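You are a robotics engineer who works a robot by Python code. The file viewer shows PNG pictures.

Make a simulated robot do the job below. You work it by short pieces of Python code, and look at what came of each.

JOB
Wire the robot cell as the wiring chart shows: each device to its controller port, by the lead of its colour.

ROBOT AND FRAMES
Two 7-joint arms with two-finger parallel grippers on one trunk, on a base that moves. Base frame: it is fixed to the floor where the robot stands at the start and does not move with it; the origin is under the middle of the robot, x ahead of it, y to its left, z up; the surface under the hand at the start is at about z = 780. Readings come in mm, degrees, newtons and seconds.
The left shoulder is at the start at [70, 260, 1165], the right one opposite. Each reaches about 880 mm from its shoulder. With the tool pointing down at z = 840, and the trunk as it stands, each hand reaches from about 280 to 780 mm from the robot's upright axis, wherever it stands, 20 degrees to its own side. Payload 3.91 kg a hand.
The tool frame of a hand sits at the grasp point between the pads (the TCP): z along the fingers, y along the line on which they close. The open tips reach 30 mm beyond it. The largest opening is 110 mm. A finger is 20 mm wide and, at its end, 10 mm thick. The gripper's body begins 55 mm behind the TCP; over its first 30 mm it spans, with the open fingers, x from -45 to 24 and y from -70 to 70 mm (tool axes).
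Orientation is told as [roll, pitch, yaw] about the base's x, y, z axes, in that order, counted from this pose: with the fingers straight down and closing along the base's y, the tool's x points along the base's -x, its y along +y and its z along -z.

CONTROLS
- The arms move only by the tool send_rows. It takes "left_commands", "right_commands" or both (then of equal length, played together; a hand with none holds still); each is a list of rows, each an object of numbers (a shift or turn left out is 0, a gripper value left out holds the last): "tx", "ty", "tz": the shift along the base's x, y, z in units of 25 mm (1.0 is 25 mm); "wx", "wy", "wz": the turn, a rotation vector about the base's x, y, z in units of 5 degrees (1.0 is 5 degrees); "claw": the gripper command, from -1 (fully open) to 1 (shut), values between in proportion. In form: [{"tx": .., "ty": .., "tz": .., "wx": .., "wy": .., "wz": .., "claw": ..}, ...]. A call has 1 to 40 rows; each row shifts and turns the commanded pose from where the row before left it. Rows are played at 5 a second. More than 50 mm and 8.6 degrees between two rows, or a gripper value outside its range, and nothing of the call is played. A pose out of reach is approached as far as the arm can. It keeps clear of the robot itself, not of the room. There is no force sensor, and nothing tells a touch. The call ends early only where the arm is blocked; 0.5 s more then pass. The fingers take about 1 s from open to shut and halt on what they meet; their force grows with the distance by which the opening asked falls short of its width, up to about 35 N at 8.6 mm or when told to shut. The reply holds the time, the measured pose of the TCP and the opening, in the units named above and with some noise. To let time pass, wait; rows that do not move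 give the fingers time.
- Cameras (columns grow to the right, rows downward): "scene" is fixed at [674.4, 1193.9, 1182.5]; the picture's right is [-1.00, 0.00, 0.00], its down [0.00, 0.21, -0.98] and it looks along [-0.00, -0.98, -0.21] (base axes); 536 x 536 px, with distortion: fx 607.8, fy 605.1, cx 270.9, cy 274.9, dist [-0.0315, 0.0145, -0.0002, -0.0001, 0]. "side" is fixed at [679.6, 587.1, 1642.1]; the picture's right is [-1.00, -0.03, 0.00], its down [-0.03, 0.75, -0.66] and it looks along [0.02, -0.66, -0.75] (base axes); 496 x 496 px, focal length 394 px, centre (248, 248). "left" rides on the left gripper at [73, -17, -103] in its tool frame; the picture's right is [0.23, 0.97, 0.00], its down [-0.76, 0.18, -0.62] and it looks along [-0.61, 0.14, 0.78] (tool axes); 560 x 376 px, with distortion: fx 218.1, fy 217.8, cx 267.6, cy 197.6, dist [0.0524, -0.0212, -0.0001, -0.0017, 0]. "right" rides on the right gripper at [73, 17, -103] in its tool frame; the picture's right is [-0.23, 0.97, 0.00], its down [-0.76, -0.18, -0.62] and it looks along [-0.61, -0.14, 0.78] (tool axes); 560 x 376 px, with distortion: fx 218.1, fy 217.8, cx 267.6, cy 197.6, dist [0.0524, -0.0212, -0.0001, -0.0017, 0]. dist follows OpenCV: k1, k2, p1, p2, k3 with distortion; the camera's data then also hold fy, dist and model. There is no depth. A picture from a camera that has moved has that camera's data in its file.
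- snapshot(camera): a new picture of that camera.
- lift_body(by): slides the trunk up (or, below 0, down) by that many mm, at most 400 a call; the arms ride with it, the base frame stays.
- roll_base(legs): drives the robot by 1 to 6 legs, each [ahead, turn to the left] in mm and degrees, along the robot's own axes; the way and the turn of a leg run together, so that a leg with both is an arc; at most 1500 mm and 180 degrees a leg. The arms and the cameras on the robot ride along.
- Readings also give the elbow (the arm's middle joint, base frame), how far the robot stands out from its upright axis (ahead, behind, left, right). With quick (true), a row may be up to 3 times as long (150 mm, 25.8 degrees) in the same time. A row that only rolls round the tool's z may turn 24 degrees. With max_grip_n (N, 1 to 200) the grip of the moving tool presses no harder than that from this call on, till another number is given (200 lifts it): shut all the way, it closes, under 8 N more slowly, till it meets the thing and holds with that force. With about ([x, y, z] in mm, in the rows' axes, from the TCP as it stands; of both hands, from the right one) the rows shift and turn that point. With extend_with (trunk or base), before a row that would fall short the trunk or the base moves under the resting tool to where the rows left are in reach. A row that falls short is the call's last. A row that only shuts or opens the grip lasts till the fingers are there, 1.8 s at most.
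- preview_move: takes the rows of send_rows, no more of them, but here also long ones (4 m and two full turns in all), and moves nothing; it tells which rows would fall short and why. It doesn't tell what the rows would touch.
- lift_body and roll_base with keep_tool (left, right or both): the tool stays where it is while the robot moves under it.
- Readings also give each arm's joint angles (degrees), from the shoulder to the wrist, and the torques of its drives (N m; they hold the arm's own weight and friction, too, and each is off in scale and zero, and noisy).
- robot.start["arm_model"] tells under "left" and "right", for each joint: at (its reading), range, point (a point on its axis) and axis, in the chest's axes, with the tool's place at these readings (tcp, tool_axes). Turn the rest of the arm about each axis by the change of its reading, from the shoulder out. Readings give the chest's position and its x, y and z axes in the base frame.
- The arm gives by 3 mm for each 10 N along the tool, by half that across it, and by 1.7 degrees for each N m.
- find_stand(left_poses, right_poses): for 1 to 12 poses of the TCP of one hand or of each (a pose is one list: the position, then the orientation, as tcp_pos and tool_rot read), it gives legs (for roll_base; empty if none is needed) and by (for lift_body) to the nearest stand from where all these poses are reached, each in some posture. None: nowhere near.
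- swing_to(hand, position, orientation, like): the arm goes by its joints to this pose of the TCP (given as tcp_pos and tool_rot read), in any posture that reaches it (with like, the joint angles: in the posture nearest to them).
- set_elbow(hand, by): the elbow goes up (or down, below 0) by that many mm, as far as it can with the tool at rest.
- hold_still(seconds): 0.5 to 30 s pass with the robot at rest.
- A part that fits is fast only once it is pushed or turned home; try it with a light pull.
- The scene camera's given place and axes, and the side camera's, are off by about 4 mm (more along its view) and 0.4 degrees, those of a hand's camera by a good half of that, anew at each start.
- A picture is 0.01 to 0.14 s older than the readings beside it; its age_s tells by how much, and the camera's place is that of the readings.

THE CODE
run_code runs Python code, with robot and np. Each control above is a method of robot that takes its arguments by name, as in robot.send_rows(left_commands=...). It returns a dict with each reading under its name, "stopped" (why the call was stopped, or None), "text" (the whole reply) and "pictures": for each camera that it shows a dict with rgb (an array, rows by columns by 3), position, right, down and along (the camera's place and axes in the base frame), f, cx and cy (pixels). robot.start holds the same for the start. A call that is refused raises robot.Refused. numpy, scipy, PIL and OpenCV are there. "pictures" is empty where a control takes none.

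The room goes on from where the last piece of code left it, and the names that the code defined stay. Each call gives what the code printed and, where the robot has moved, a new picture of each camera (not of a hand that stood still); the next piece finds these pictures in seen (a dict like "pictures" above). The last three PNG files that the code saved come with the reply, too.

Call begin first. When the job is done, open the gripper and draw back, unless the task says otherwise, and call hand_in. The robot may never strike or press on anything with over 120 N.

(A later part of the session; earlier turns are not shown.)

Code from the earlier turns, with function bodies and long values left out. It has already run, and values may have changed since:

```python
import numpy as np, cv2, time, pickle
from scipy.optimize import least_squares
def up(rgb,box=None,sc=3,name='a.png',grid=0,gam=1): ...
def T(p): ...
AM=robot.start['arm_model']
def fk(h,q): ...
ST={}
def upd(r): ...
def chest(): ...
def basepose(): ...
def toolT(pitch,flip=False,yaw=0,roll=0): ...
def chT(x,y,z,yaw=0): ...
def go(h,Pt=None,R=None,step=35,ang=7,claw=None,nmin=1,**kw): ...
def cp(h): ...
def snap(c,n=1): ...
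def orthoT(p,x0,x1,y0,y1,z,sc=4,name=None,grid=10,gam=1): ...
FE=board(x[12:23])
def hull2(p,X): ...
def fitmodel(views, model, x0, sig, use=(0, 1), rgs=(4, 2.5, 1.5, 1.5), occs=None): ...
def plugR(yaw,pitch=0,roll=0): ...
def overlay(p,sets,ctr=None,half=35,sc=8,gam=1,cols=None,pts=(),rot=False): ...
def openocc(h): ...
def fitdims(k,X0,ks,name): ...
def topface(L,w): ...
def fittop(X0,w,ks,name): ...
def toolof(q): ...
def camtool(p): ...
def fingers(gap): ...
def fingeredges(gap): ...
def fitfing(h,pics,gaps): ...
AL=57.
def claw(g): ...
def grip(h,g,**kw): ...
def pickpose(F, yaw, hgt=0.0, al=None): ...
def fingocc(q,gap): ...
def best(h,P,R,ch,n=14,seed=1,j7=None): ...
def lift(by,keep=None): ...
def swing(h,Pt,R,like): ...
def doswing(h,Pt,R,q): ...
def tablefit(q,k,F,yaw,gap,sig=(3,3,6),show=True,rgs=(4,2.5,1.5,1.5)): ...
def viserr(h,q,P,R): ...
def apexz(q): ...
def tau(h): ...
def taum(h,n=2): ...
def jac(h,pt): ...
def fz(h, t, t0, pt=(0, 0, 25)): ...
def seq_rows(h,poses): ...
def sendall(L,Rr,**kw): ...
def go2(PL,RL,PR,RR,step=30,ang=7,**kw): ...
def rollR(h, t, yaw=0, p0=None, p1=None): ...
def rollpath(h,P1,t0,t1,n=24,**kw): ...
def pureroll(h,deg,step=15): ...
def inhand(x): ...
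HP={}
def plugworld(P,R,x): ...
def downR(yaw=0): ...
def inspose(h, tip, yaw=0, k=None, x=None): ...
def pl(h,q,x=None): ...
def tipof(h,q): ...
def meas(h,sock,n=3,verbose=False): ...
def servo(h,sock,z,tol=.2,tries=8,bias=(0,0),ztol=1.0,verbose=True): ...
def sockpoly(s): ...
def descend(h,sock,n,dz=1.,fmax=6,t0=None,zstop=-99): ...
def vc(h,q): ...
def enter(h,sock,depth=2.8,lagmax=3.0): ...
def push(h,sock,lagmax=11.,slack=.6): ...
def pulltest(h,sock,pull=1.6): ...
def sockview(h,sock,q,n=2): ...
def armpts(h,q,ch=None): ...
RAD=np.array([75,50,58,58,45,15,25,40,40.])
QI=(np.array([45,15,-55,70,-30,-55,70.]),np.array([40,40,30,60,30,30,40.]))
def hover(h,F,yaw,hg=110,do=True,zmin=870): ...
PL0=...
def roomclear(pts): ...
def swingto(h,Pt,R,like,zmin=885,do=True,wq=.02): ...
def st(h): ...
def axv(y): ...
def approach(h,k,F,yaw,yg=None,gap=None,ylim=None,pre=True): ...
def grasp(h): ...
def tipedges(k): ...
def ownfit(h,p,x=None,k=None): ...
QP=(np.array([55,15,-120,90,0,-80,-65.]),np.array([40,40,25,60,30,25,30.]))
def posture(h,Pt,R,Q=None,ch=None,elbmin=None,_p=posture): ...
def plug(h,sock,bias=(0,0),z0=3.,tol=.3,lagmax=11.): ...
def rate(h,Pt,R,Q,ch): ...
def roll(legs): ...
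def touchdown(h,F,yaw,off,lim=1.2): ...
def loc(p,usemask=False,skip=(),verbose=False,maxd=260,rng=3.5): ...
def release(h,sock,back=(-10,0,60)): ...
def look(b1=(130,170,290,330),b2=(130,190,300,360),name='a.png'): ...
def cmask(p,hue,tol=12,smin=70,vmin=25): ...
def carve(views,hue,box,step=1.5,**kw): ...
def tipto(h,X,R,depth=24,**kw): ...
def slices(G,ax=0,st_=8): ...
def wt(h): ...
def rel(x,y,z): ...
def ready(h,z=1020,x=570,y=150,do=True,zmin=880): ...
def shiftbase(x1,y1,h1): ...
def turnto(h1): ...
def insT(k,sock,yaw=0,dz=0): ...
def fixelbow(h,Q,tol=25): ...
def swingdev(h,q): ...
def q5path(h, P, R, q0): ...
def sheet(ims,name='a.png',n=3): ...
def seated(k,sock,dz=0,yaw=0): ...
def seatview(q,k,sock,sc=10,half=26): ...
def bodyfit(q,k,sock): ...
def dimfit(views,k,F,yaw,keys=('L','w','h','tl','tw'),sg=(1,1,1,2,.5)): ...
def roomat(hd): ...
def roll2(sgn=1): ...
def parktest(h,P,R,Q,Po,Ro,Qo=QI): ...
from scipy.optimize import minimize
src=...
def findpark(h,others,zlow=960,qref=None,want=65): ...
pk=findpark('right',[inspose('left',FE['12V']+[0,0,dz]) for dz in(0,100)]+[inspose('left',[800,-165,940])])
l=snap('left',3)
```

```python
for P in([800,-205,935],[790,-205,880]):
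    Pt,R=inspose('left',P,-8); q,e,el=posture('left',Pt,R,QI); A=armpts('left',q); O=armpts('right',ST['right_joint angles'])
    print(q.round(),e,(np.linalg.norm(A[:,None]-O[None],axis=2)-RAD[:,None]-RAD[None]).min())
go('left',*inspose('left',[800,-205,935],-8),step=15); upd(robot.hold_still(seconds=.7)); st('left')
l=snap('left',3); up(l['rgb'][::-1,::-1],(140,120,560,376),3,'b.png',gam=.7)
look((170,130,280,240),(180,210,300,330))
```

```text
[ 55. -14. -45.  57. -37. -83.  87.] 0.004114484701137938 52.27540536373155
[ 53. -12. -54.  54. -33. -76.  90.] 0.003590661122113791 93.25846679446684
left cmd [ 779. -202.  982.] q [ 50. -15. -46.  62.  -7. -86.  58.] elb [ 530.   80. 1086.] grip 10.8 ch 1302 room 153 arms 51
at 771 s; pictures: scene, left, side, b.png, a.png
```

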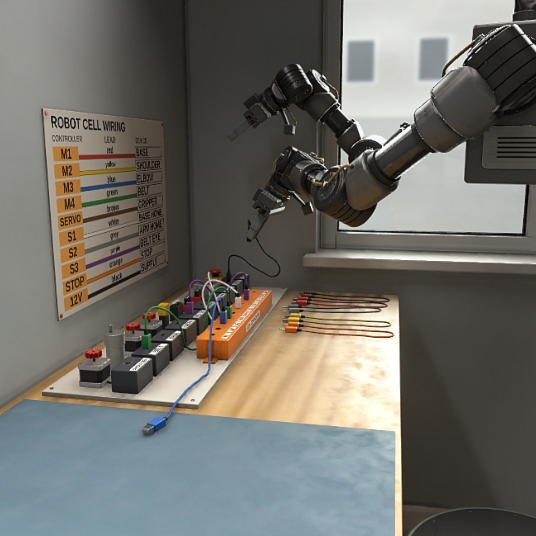

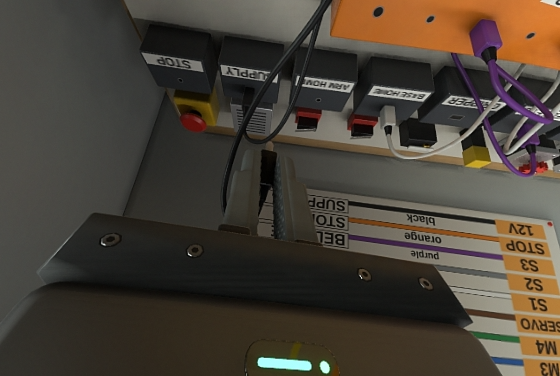

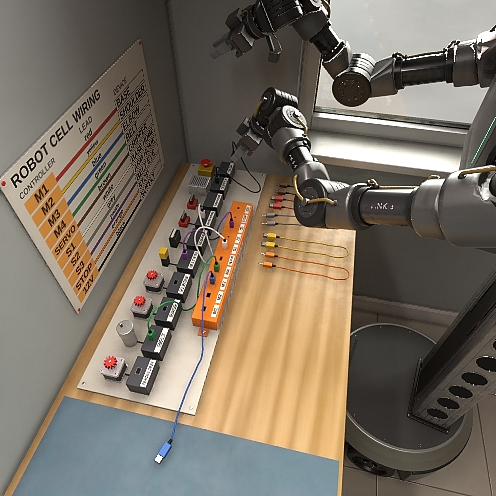

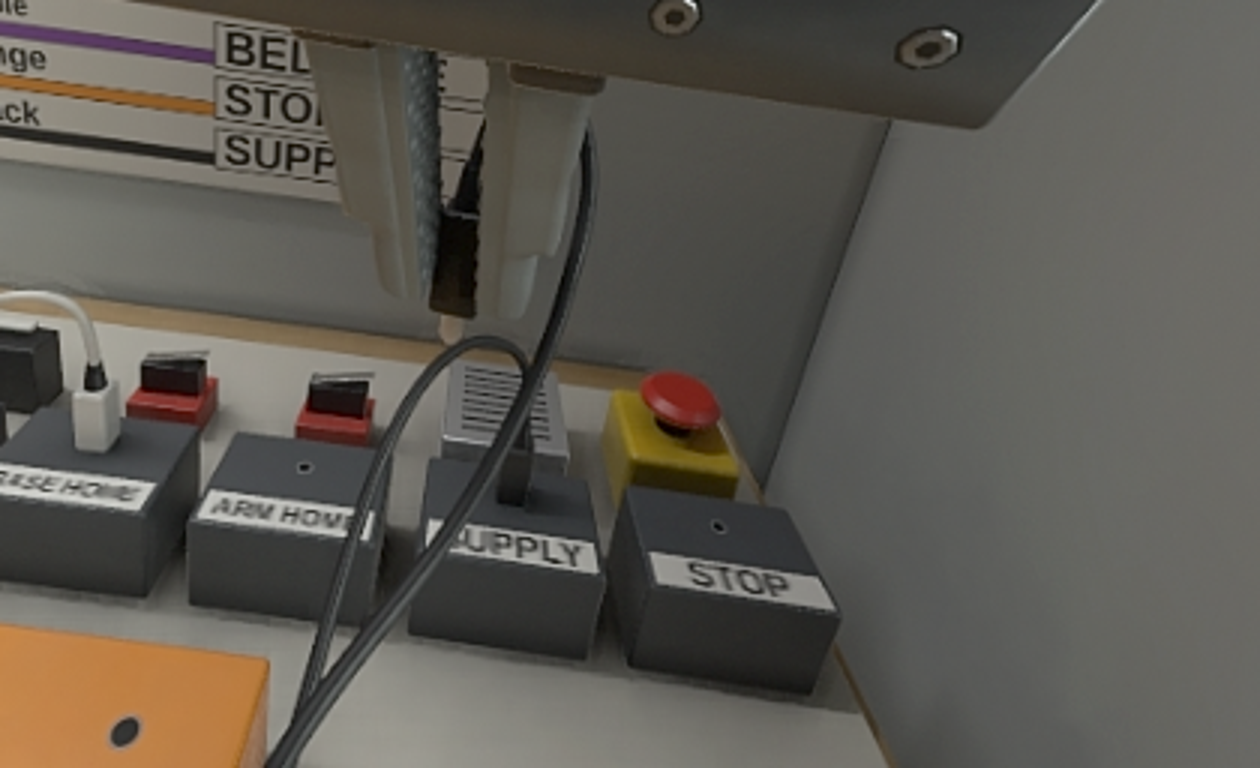

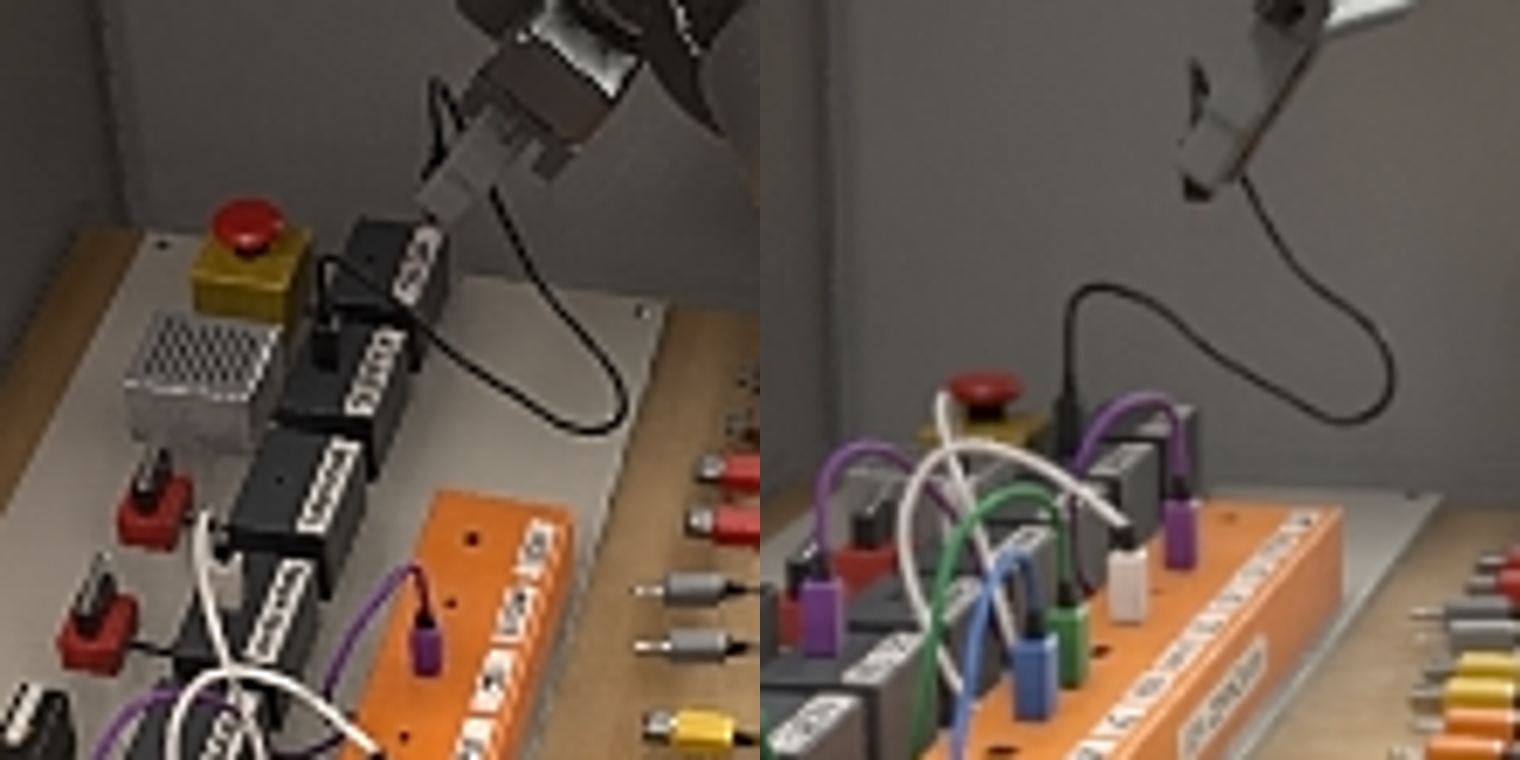

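```python
go('left',*inspose('left',[772,-222,905],-8),step=12); upd(robot.hold_still(seconds=.5)); st('left')
s1=snap('side',2); c1=snap('scene',2)
go('left',*inspose('left',[765,-222,862],-8),step=10); upd(robot.hold_still(seconds=.5)); st('left')
s2=snap('side',2); c2=snap('scene',2)
sheet([np.array(up(s['rgb'],(180,130,290,240),5.5,None,gam=.8)) for s in(s1,s2)]+[np.array(up(s['rgb'],(195,220,305,330),5.5,None,gam=.7)) for s in(c1,c2)],n=2)
```

```text
left cmd [ 751. -219.  952.] q [ 48. -16. -51.  60.  -4. -84.  61.] elb [ 517.   74. 1076.] grip 10.8 ch 1302 room 136 arms 62
left cmd [ 744. -219.  909.] q [ 46. -16. -55.  56.  -2. -79.  63.] elb [ 508.   76. 1066.] grip 10.8 ch 1302 room 116 arms 71
at 775 s; pictures: scene, left, side, a.png
```

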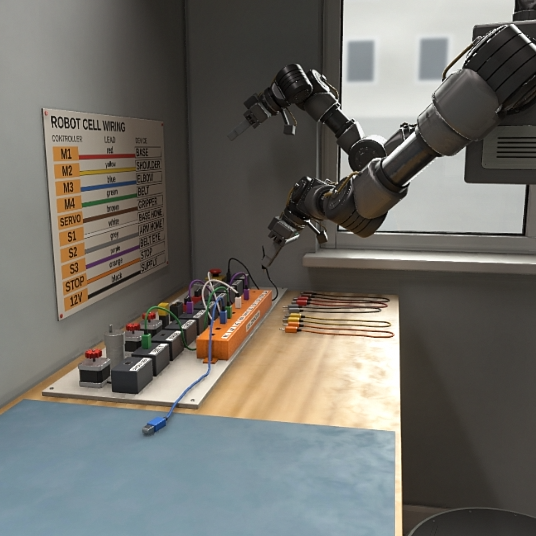

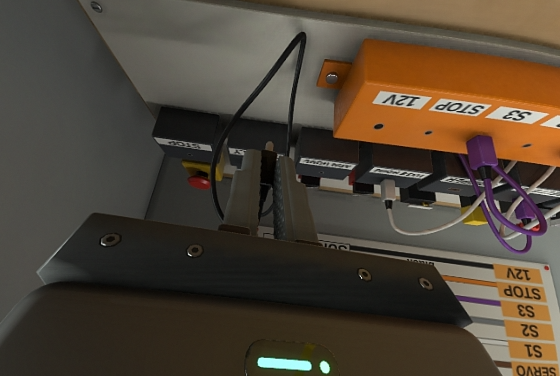

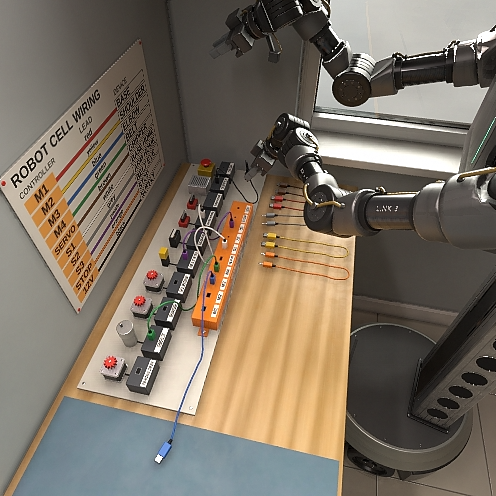

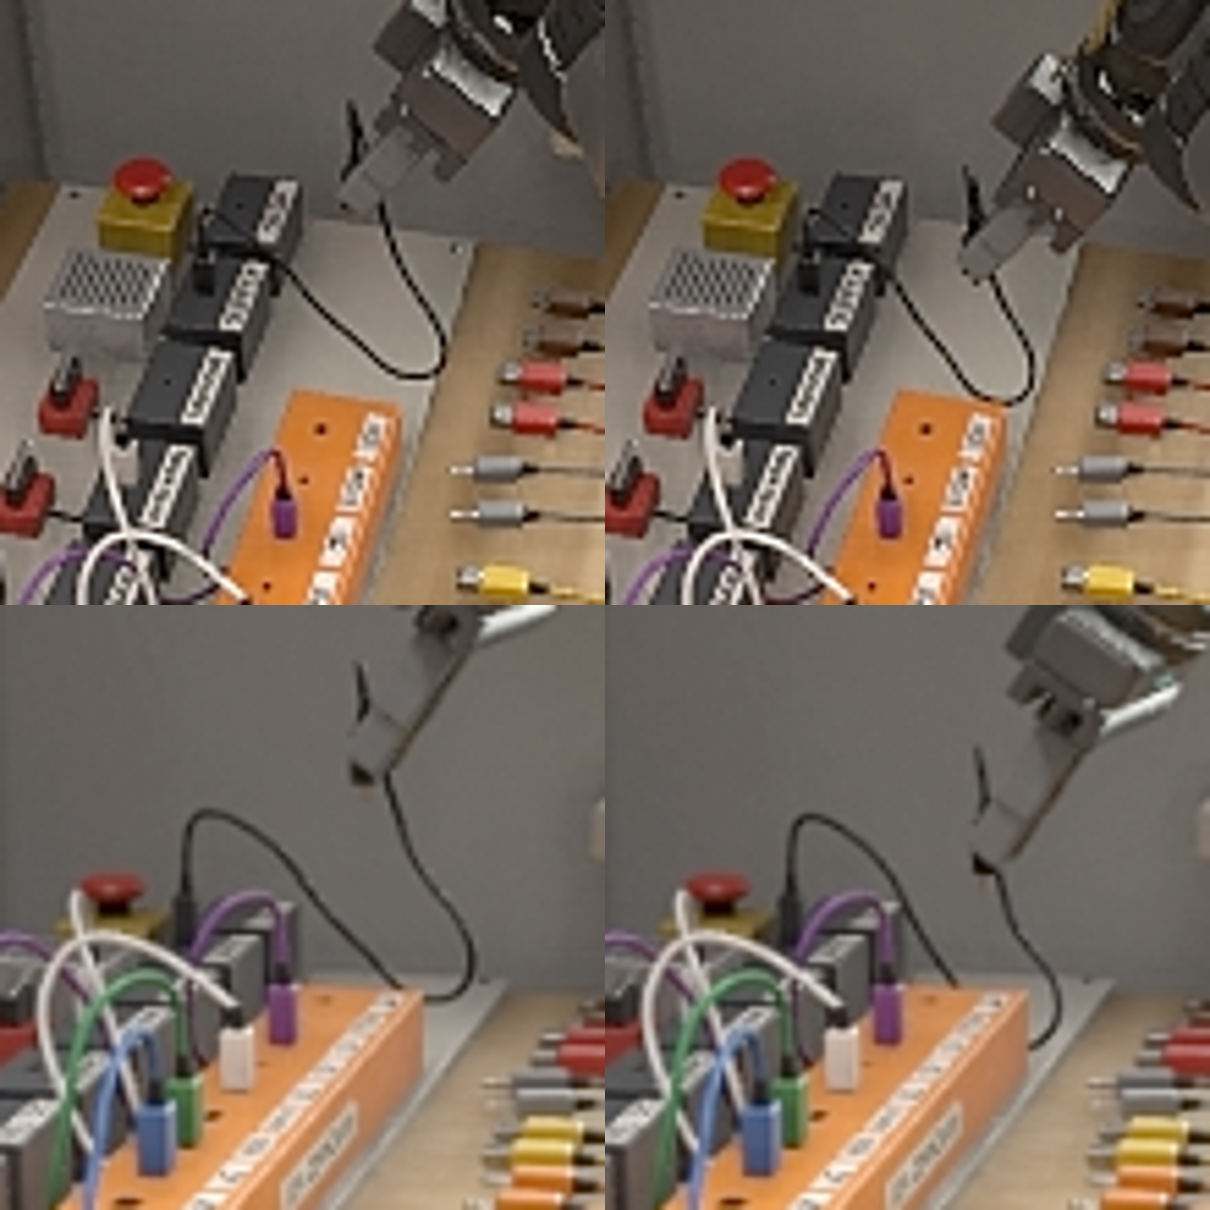

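```python
go('left',*inspose('left',FE['12V']+[0,0,20],0),step=12); upd(robot.hold_still(seconds=.5)); st('left')
d,rot,q=meas('left','12V',verbose=True); print(d,rot,q['ng'])
x,r,im=ownfit('left',q); print(x,r)
sheet([im,sockview('left','12V',q),np.array(up(q['rgb'][::-1,::-1],(140,130,440,376),2.4,None,gam=.7))])
```

```text
left cmd [ 748. -137.  895.] q [ 41.  -5. -56.  72.   1. -86.  65.] elb [ 511.  143. 1029.] grip 10.8 ch 1302 room 174 arms 122
loc [-0.54 -0.71 -0.37  0.08  0.04  0.03] [('L_S1', 0.12), ('S2', 0.16), ('L_S2', 0.1), ('L_S3', 0.11), ('cSTOP', 0.12), ('L_cSTOP', 0.03), ('L_12V', 0.17)]
[-4.04 -1.   20.36] [-0.11  0.03 -0.11] 7
[17.    3.35 -0.4   0.    0.    0.  ] [-0.03]
at 777 s; pictures: scene, left, side, a.png
```

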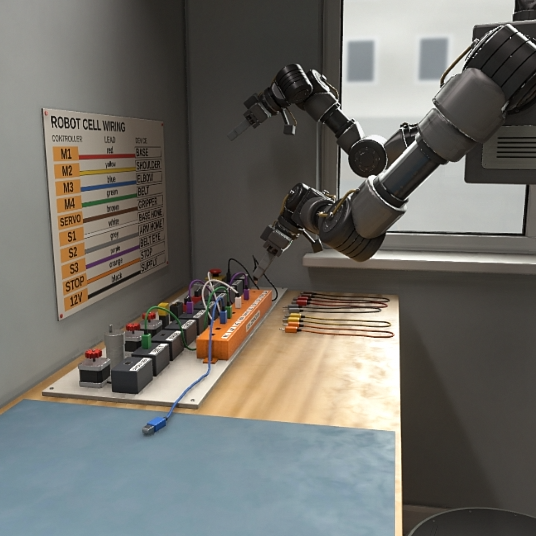

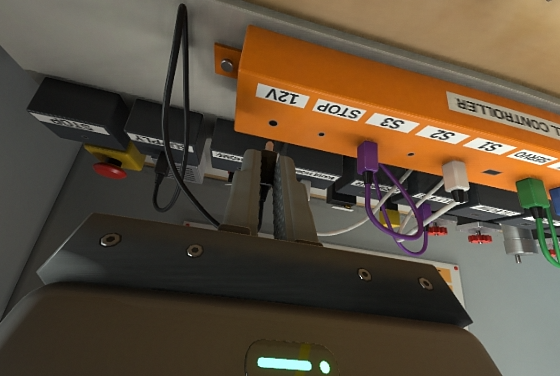

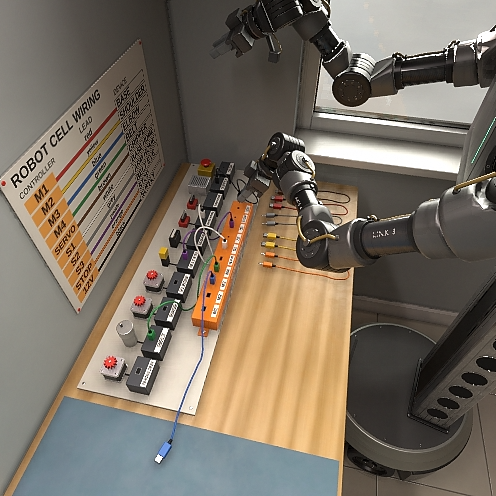

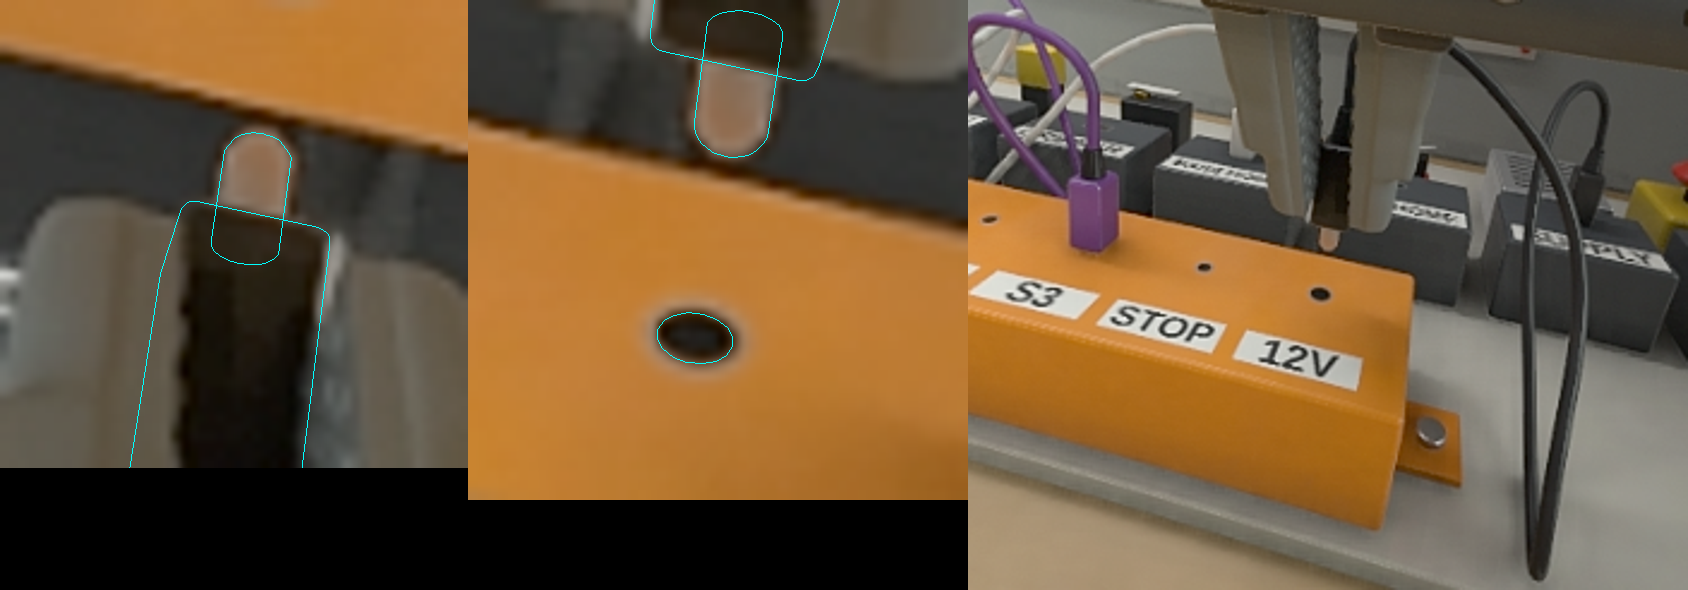

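```python
HP['left']['x'][0]=17.2
ok=plug('left','12V'); st('left')
```

```text
servo [0.12 0.33 9.35] [-0.12  0.14 -0.13] 7
 servo [1.01 0.27 3.47] [-0.02  0.11 -0.04] 7
 servo [ 0.   -0.18  3.14] [-0.05  0.09 -0.11] 7
 enter (0.3 -0.1 2.7|0.6) (0.6 -0.2 1.3|0.2) (0.7 -0.3 0.1|-0.0) (0.8 -0.1 -0.8|0.1) (0.6 -0.1 -1.3|0.5) (0.6 -0.1 -1.7|1.1) (0.7 -0.1 -2.6|1.1) (0.7 -0.1 -2.7|2.0) (0.7 -0.1 -3.6|2.1)
 push (0.7 -0.1 -4.0|3.3) (0.6 -0.2 -4.7|4.0) (0.6 -0.1 -4.8|5.4) (0.6 -0.1 -5.5|6.2) (0.6 -0.1 -8.4|4.8) (0.7 -0.1 -9.7|5.0) (0.7 -0.1 -9.7|6.5) (0.5 -0.2 -9.5|8.1)
 pull: depth 9.51 9.60 9.48  force -3.9 [ 0.52 -0.1  -9.48]
12V seated 10.8
left cmd [ 752. -137.  865.] q [ 40.  -6. -57.  66.   2. -81.  65.] elb [ 507.  142. 1027.] grip 10.8 ch 1302 room 165 arms 140
at 789 s; pictures: scene, left, side, a.png
```

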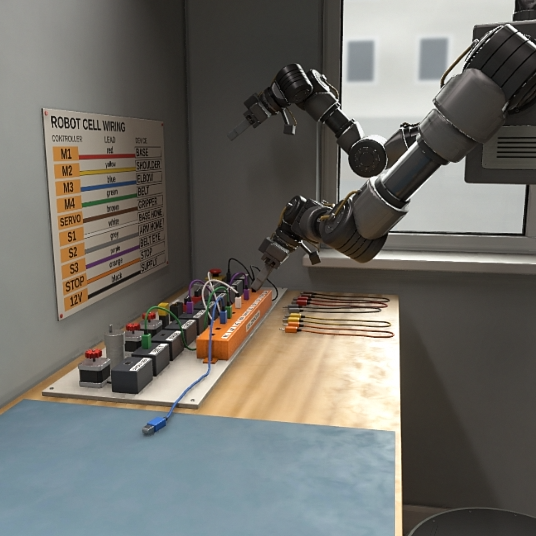

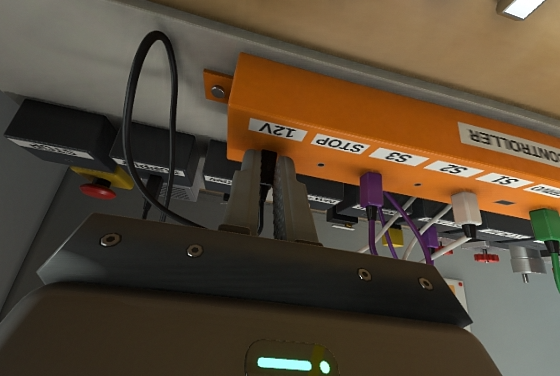

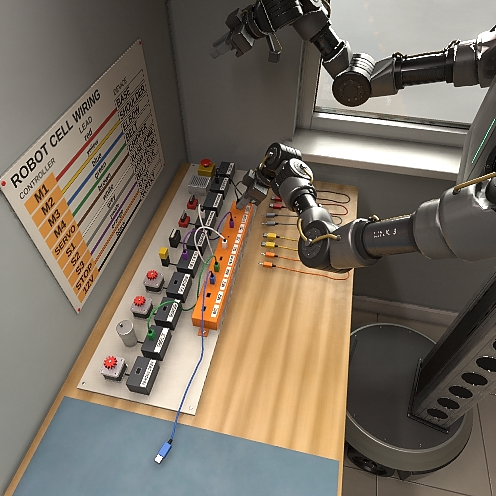

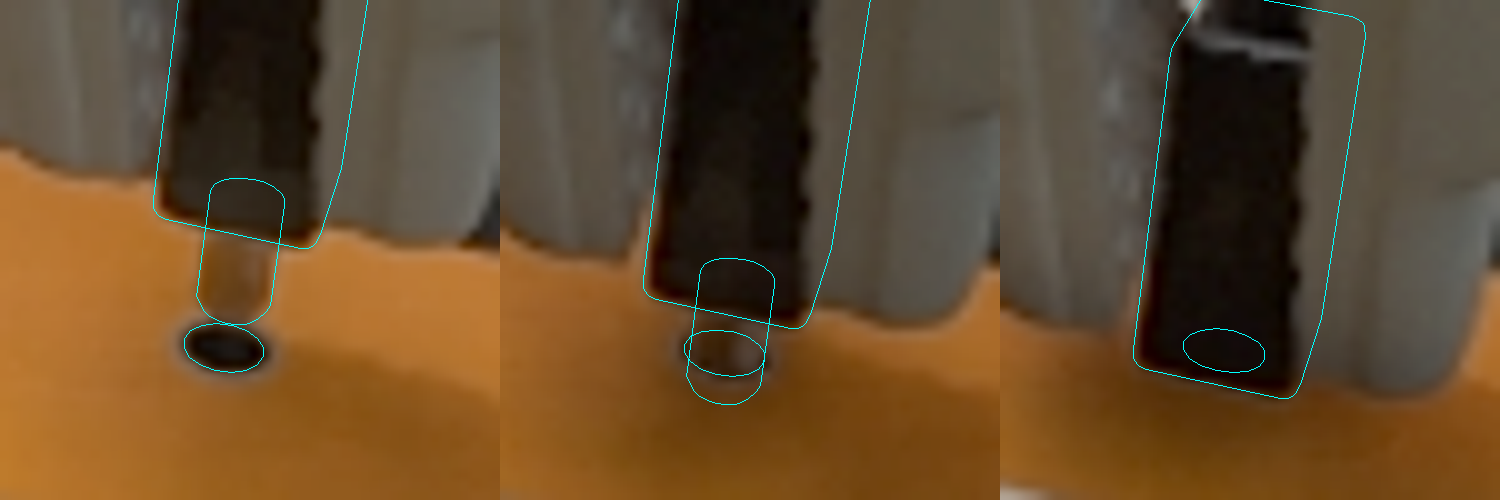

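```python
release('left','12V',back=(-15,10,65)); q=loc(snap('left',3)); up(q['rgb'][::-1,::-1],(100,150,560,376),3.5,gam=.7)
go('left',cp('left')+[-20,130,50],step=25); st('left')
def rate2(h,P,R,Q,ch):
    q,e,el=posture(h,P,R,Q,ch); rg=np.array(AM[h]['range']); m=np.minimum(q-rg[:,0],rg[:,1]-q).min()
    return '%s m%.0f r%.0f%s'%(h[0],m,roomclear(armpts(h,q,ch)),' ERR%.0f'%e if e>.5 else '')
bx,by,_=basepose()
for hd in(-13,-20,-27,-34):
    ch=chT(bx,by,1345,hd)
    print(hd,'grey',rate2('left',*pickpose([685,-133],14),QP,ch),rate2('right',*pickpose([693,-172],-12),QP,ch),rate2('right',*pickpose([693,-168],14),QP,ch),'| orange',rate2('left',*pickpose([663,24],0),QP,ch),rate2('right',*pickpose([664,-16],-24),QP,ch),rate2('right',*pickpose([664,-12],0),QP,ch),rate2('left',*pickpose([663,28],24),QP,ch))
for hd in(0,-7,-13,-20):
    ch=chT(bx,by,1300,hd)
    print(hd,'S2',rate2('left',*insT('J','S2'),QI,ch),'AH',rate2('right',*insT('J','ARMHOME'),QI,ch),'cSTOP',rate2('left',*insT('J','cSTOP'),QI,ch),'dSTOP',rate2('right',*insT('J','dSTOP'),QI,ch),rate2('right',*insT('J','dSTOP',-15),QI,ch))
```

```text
left cmd [708.   3. 998.] q [  31.    8.  -41.  112.   -1. -110.   53.] elb [491. 243. 992.] grip 19.7 ch 1303 room 276 arms 202
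-13 grey l m8 r133 r m15 r104 r m1 r65 | orange l m15 r314 r m9 r201 r m14 r193 l m13 r277
-20 grey l m16 r133 r m16 r110 r m1 r73 | orange l m15 r314 r m3 r211 r m14 r162 l m9 r277
-27 grey l m18 r133 r m17 r122 r m2 r79 | orange l m15 r314 r m1 r200 ERR15 r m10 r148 l m6 r277
-34 grey l m14 r133 r m14 r138 r m10 r83 | orange l m12 r292 r m1 r185 ERR34 r m5 r163 l m3 r277
0 S2 l m20 r236 AH r m39 r116 cSTOP l m10 r206 dSTOP r m40 r24 r m41 r50
-7 S2 l m27 r236 AH r m30 r136 cSTOP l m18 r206 dSTOP r m35 r29 r m35 r50
-13 S2 l m28 r236 AH r m21 r143 cSTOP l m24 r206 dSTOP r m30 r31 r m30 r50
-20 S2 l m24 r236 AH r m9 r143 cSTOP l m26 r206 dSTOP r m21 r33 r m19 r50
at 794 s; pictures: scene, left, side, a.png
```

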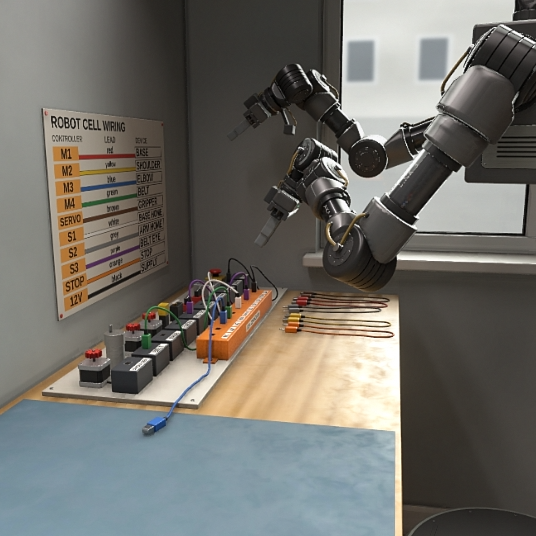

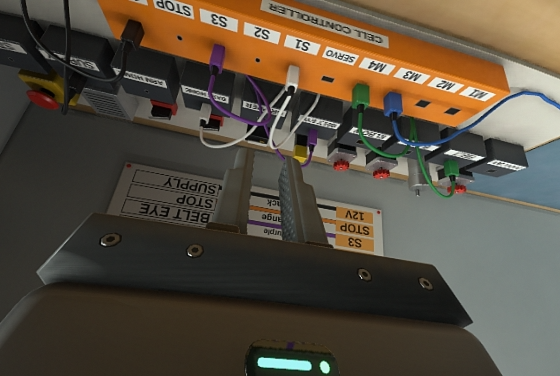

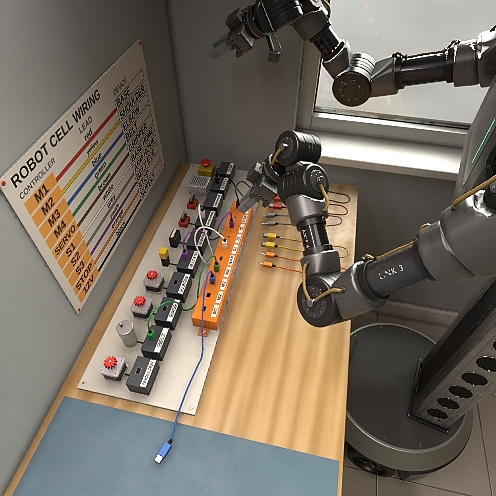

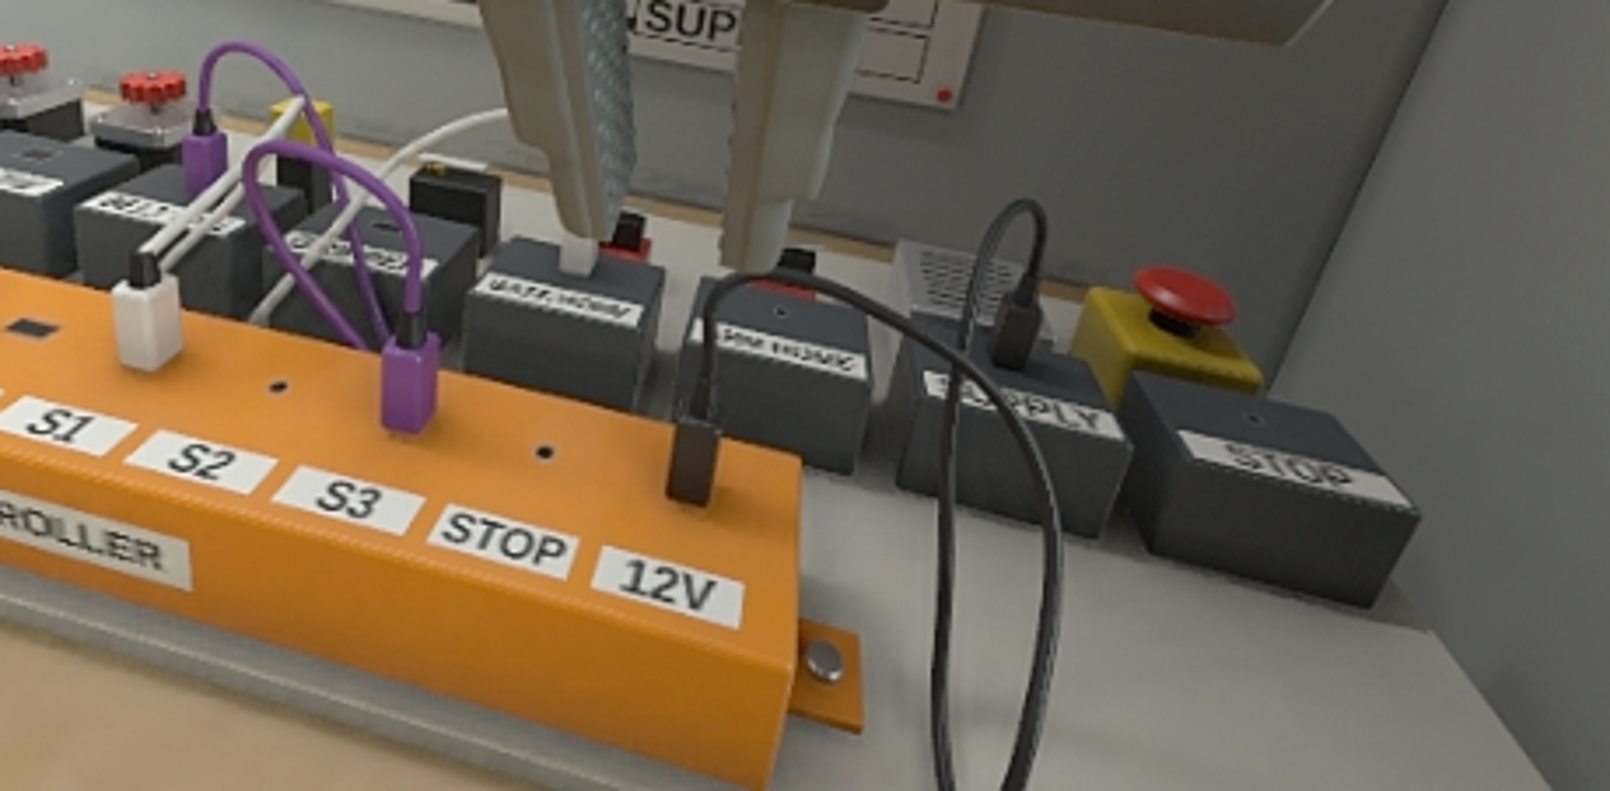

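```python
src='''
def findpark(h,others,Qo=QI,zlow=960,qref=None,want=65,hd=None,xmax=880):
    o='right' if h=='left' else 'left'; ch=None
    if hd is not None: ch=chT(*basepose()[:2],ST['chest position'][2],hd)
    Os=[armpts(o,posture(o,P,R,Qo,ch)[0],ch) for P,R in others]+[armpts(o,ST[o+'_joint angles'],ch)]
    q0=np.array(ST[h+'_joint angles'],float); rg=np.array(AM[h]['range']); qr=q0 if qref is None else np.array(qref,float)
    def terms(q):
        A=armpts(h,q,ch); g=min((np.linalg.norm(A[:,None]-O[None],axis=2)-RAD[:,None]-RAD[None]).min() for O in Os)
        return roomclear(A),g,(A[:,2]-RAD)[1:].min(),(A[:,0]+RAD).max()
    def f(q):
        r,g,z,x=terms(q); return np.r_[max(0,want-r),max(0,want-g),max(0,zlow-z),max(0,x-xmax),.2*(q-qr)]
    rng=np.random.default_rng(0); best=None
    for i in range(8):
        s=least_squares(f,np.clip(qr+rng.normal(0,15,7)*(i>0),rg[:,0]+16,rg[:,1]-16),bounds=(rg[:,0]+15,rg[:,1]-15),diff_step=None,max_nfev=60)
        if best is None or s.cost<best.cost: best=s
    q=best.x; c,C=chest(); p,r,_,_=fk(h,q); print('park',q.round(),np.round(terms(q)),T(C@p+c).round()); return T(C@p+c),C@r,q
'''
open('lib31.py','w').write(src); exec(src)
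lift(40)
P=np.array([690,60,1010.]); R=toolT(AL,True,0); q,e,el=posture('left',P,R); swingto('left',P,R,q)
ch=chT(bx,by,1345,-19); qh=posture('right',*pickpose([693,-172],-12,110),QP,ch)[0]; print(qh.round())
pk=findpark('right',[pickpose([685,-133],14,hg) for hg in(0,110)],QP,qref=qh,hd=-19)
swingto('right',*pk,do=False)
```

```text
swing left [  64.   30. -106.  121.   10. -101.  -78.] ikerr 0.0 low 955 overboard 999 gap 179 room 275
left cmd [ 690.   60. 1010.] q [  61.   31. -102.  121.    5. -100.  -78.] elb [ 599.  359. 1174.] grip 19.7 ch 1342 room 284 arms 261
[  73.    1. -124.   93.  -38.  -75.  -20.]
park [  91.    3. -113.   92.  -36.  -75.  -20.] [  81.   65. 1094.  831.] [ 807. -112. 1136.]
swing right [  91.    3. -113.   92.  -36.  -75.  -20.] ikerr 0.0 low 1094 overboard 1094 gap 65 room 65
at 798 s; pictures: scene, right, left, side
```

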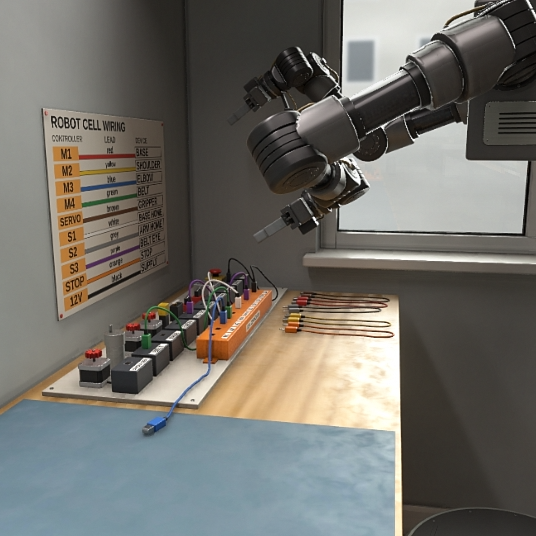

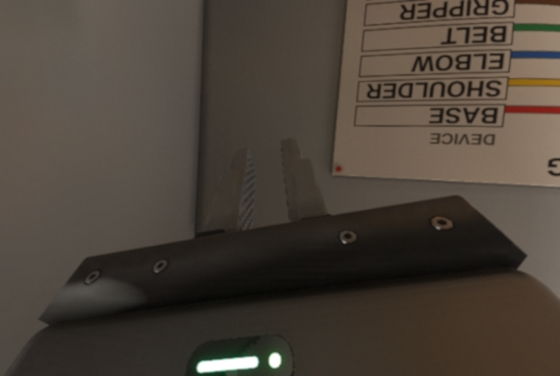

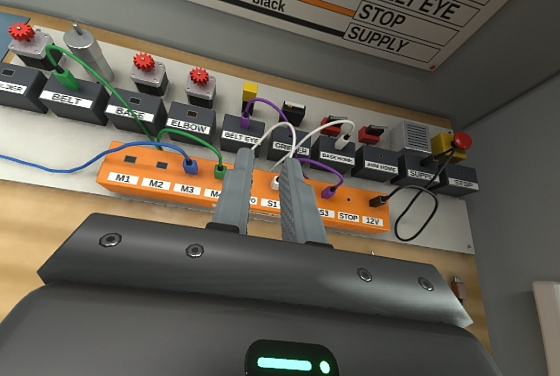

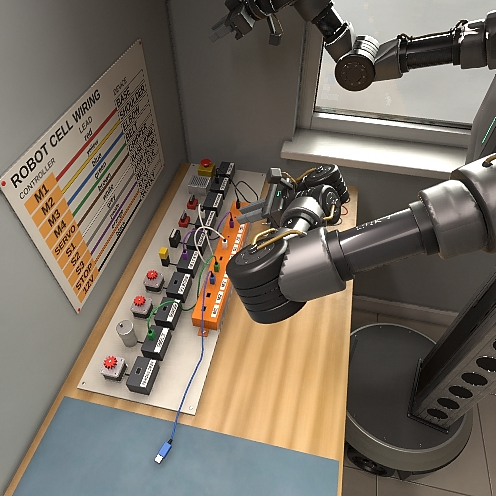

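```python
swingto('right',*pk); print(roomat(-19)); turnto(-19); st('right')
hover('left',PL0['grey'][0][:2],14,110,zmin=845)
sheet(approach('left','J',PL0['grey'][0][:2],14,ylim=(-17,17)))
```

```text
swing right [  91.    3. -113.   92.  -36.  -75.  -20.] ikerr 0.0 low 1094 overboard 1094 gap 65 room 65
right cmd [ 807. -112. 1136.] q [  91.    4. -113.   92.  -36.  -75.  -21.] elb [ 528. -326. 1335.] grip 19.9 ch 1343 room 99 arms 64
[99, 100, 92, 80]
base [145.9  23.5 -19.1] None
[145.9  23.5 -19.1]
right cmd [ 790. -181. 1136.] q [  91.    4. -113.   92.  -36.  -75.  -21.] elb [ 490. -365. 1336.] grip 19.9 ch 1342 room 82 arms 66
swing left [  50.   -1.  -98.   79.    7. -108.  -68.] ikerr 0.0 low 882 overboard 999 gap 40 room 147
left cmd [ 651. -141.  914.] q [  50.   -2.  -99.   79.    9. -108.  -70.] elb [ 557.  114. 1097.] grip 19.7 ch 1342 room 146 arms 66
 fit 45 [ 681.44 -133.45   11.95] 0.63 ng 6 viserr [ 0.94  1.45 -2.29]
 fit 20 [ 681.62 -133.49   11.91] 0.53 ng 4 viserr [-0.2  -0.58 -2.49]
left cmd [ 648. -139.  824.] q [  45.   -5. -105.   63.    8.  -95.  -64.] elb [ 522.  101. 1070.] grip 19.8 ch 1341 room 136 arms 130
at 808 s; pictures: scene, right, left, side, a.png
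```

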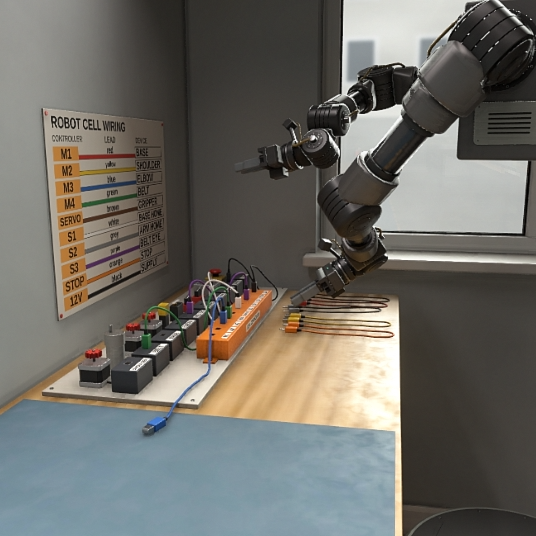

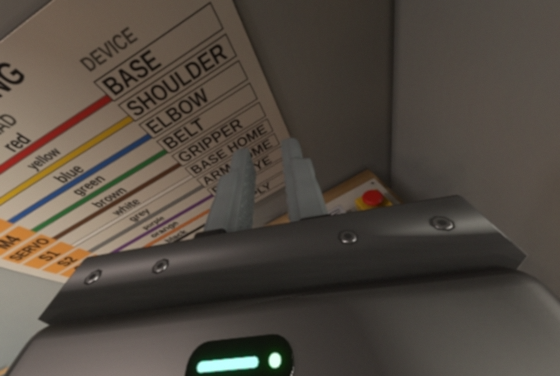

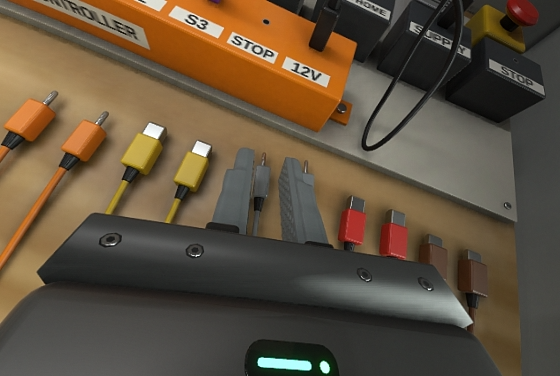

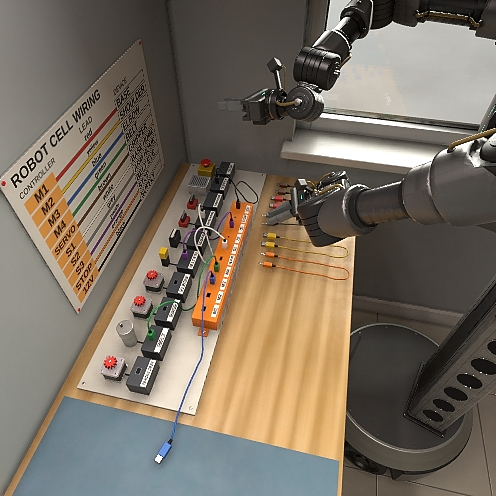

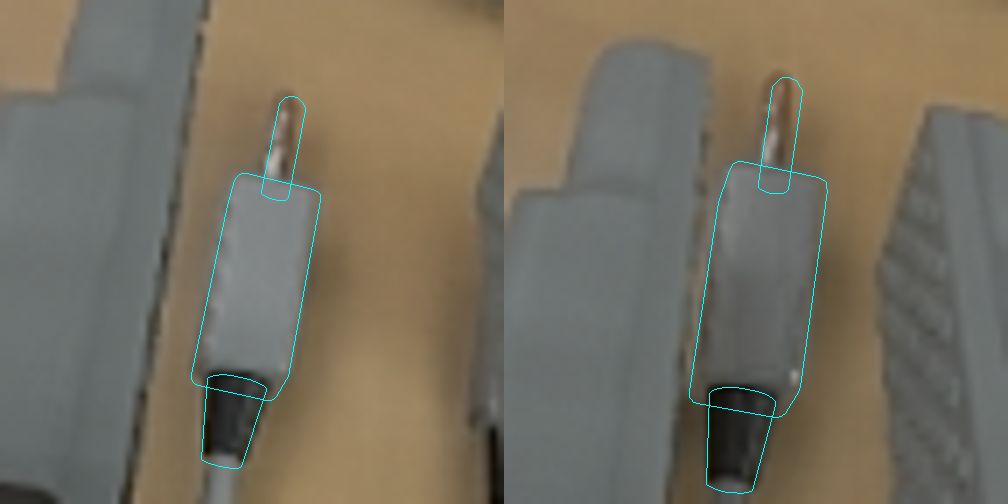

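```python
ims=grasp('left')
assert 9.5<ST['left_finger_gap']<12 and HP['left']['k']=='J'
go('left',cp('left')+[-3,0,45],step=15)
go('left',[660,50,890],toolT(AL,True,-10),step=25); st('left')
q=loc(snap('left',3)); print(q['ng'])
sheet(ims+[np.array(orthoT(q,630,740,-220,-110,785,5,None,grid=10))],n=4)
```

```text
touch [(1.8, -0.2), (1.2, 0.1), (0.6, -1.0), (-0.0, 3.4)]
 apex [ 667.39 -136.95  781.25] [ 666.43 -137.12  781.82] 1 grip 10.8
 inhand [15.74  3.35 -0.4 ] [0.] [16.19  3.35 -0.4 ] [-0.06]
left cmd [660.  50. 890.] q [  72.   21. -140.  112.   -0.  -93.  -38.] elb [ 654.  245. 1207.] grip 10.8 ch 1341 room 286 arms 176
10
at 821 s; pictures: scene, left, side, a.png
```

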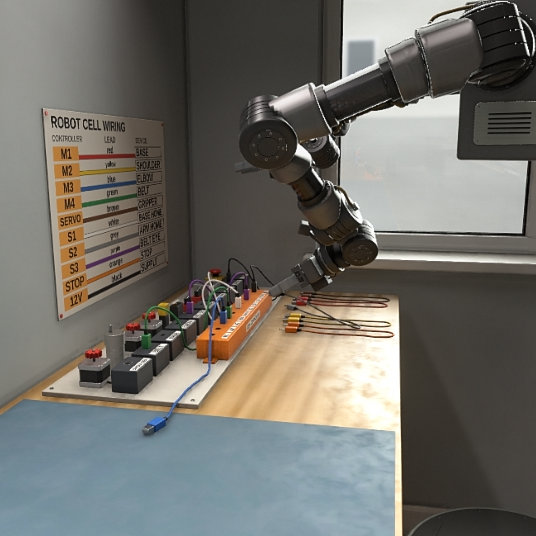

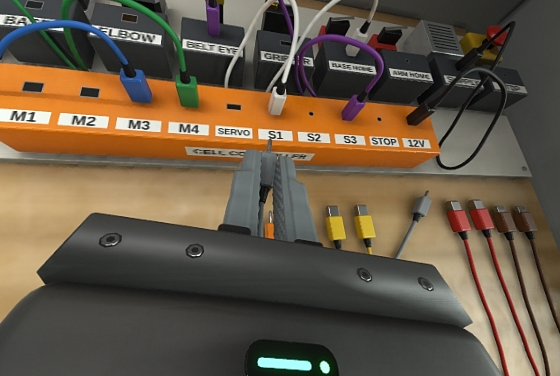

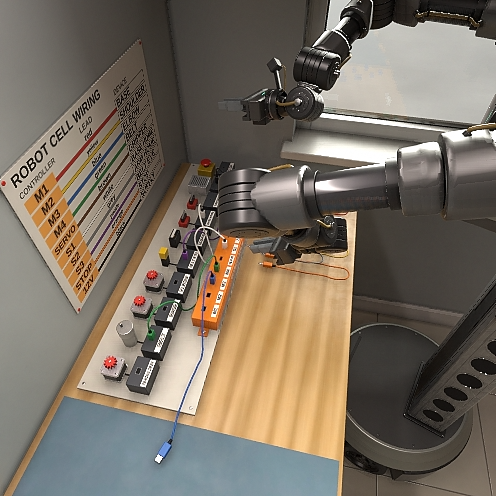

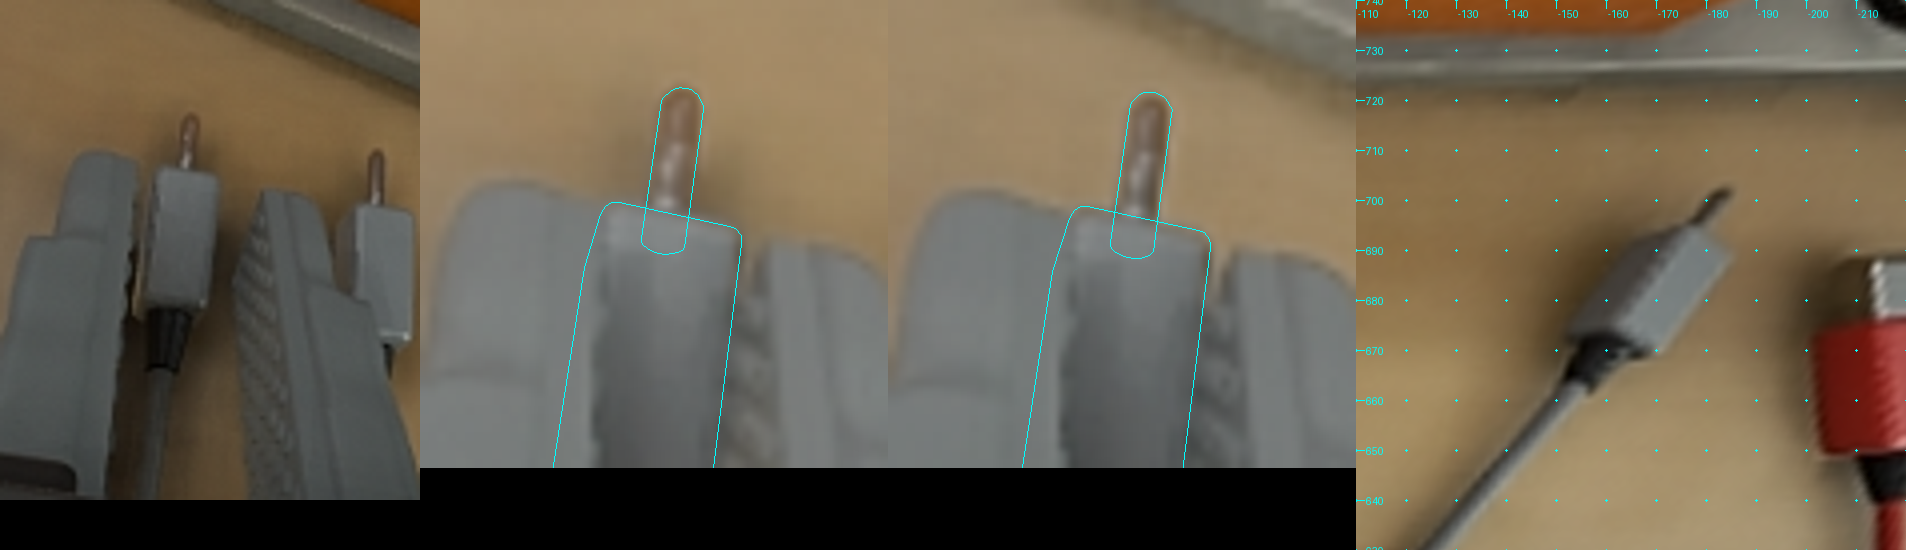

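```python
x,e,im=tablefit(q,'J',[691,-175],-33,11,sig=(4,4,8)); print(x,e)
for yw in(-18,-24): print(yw,rate2('right',*pickpose(x[:2],yw),QP,None)); hover('right',x[:2],yw,110,zmin=845,do=False)
hover('right',x[:2],-20,110,zmin=845)
ims=approach('right','J',x[:2],x[2],ylim=(-23,23)); sheet([im]+ims)
```

```text
[ 690.77 -176.51  -38.44] 0.4155723062949329
-18 r m20 r114
swing right [  67.    3. -112.   91.  -51.  -81.  -17.] ikerr 0.0 low 882 overboard 952 gap 24 room 81
-24 r m23 r127
swing right [  55.    5. -116.   89.   48.  -87. -109.] ikerr 0.0 low 882 overboard 941 gap 19 room 80
swing right [  64.    4. -107.   90.  -52.  -83.  -21.] ikerr 0.0 low 882 overboard 943 gap 22 room 81
right cmd [ 658. -165.  914.] q [  64.    4. -108.   90.  -50.  -83.  -22.] elb [ 448. -352. 1164.] grip 19.9 ch 1341 room 95 arms 21
 fit 45 [ 690.68 -175.19  -37.46] 0.45 ng 6 viserr [ 1.65 -0.96 -2.61]
 fit 20 [ 691.43 -175.65  -37.4 ] 0.4 ng 5 viserr [-0.45  0.   -2.56]
right cmd [ 662. -160.  824.] q [  62.   -6. -126.   72.  -34.  -74.  -19.] elb [ 452. -291. 1147.] grip 26.9 ch 1341 room 156 arms 24
at 826 s; pictures: scene, right, side, a.png
```

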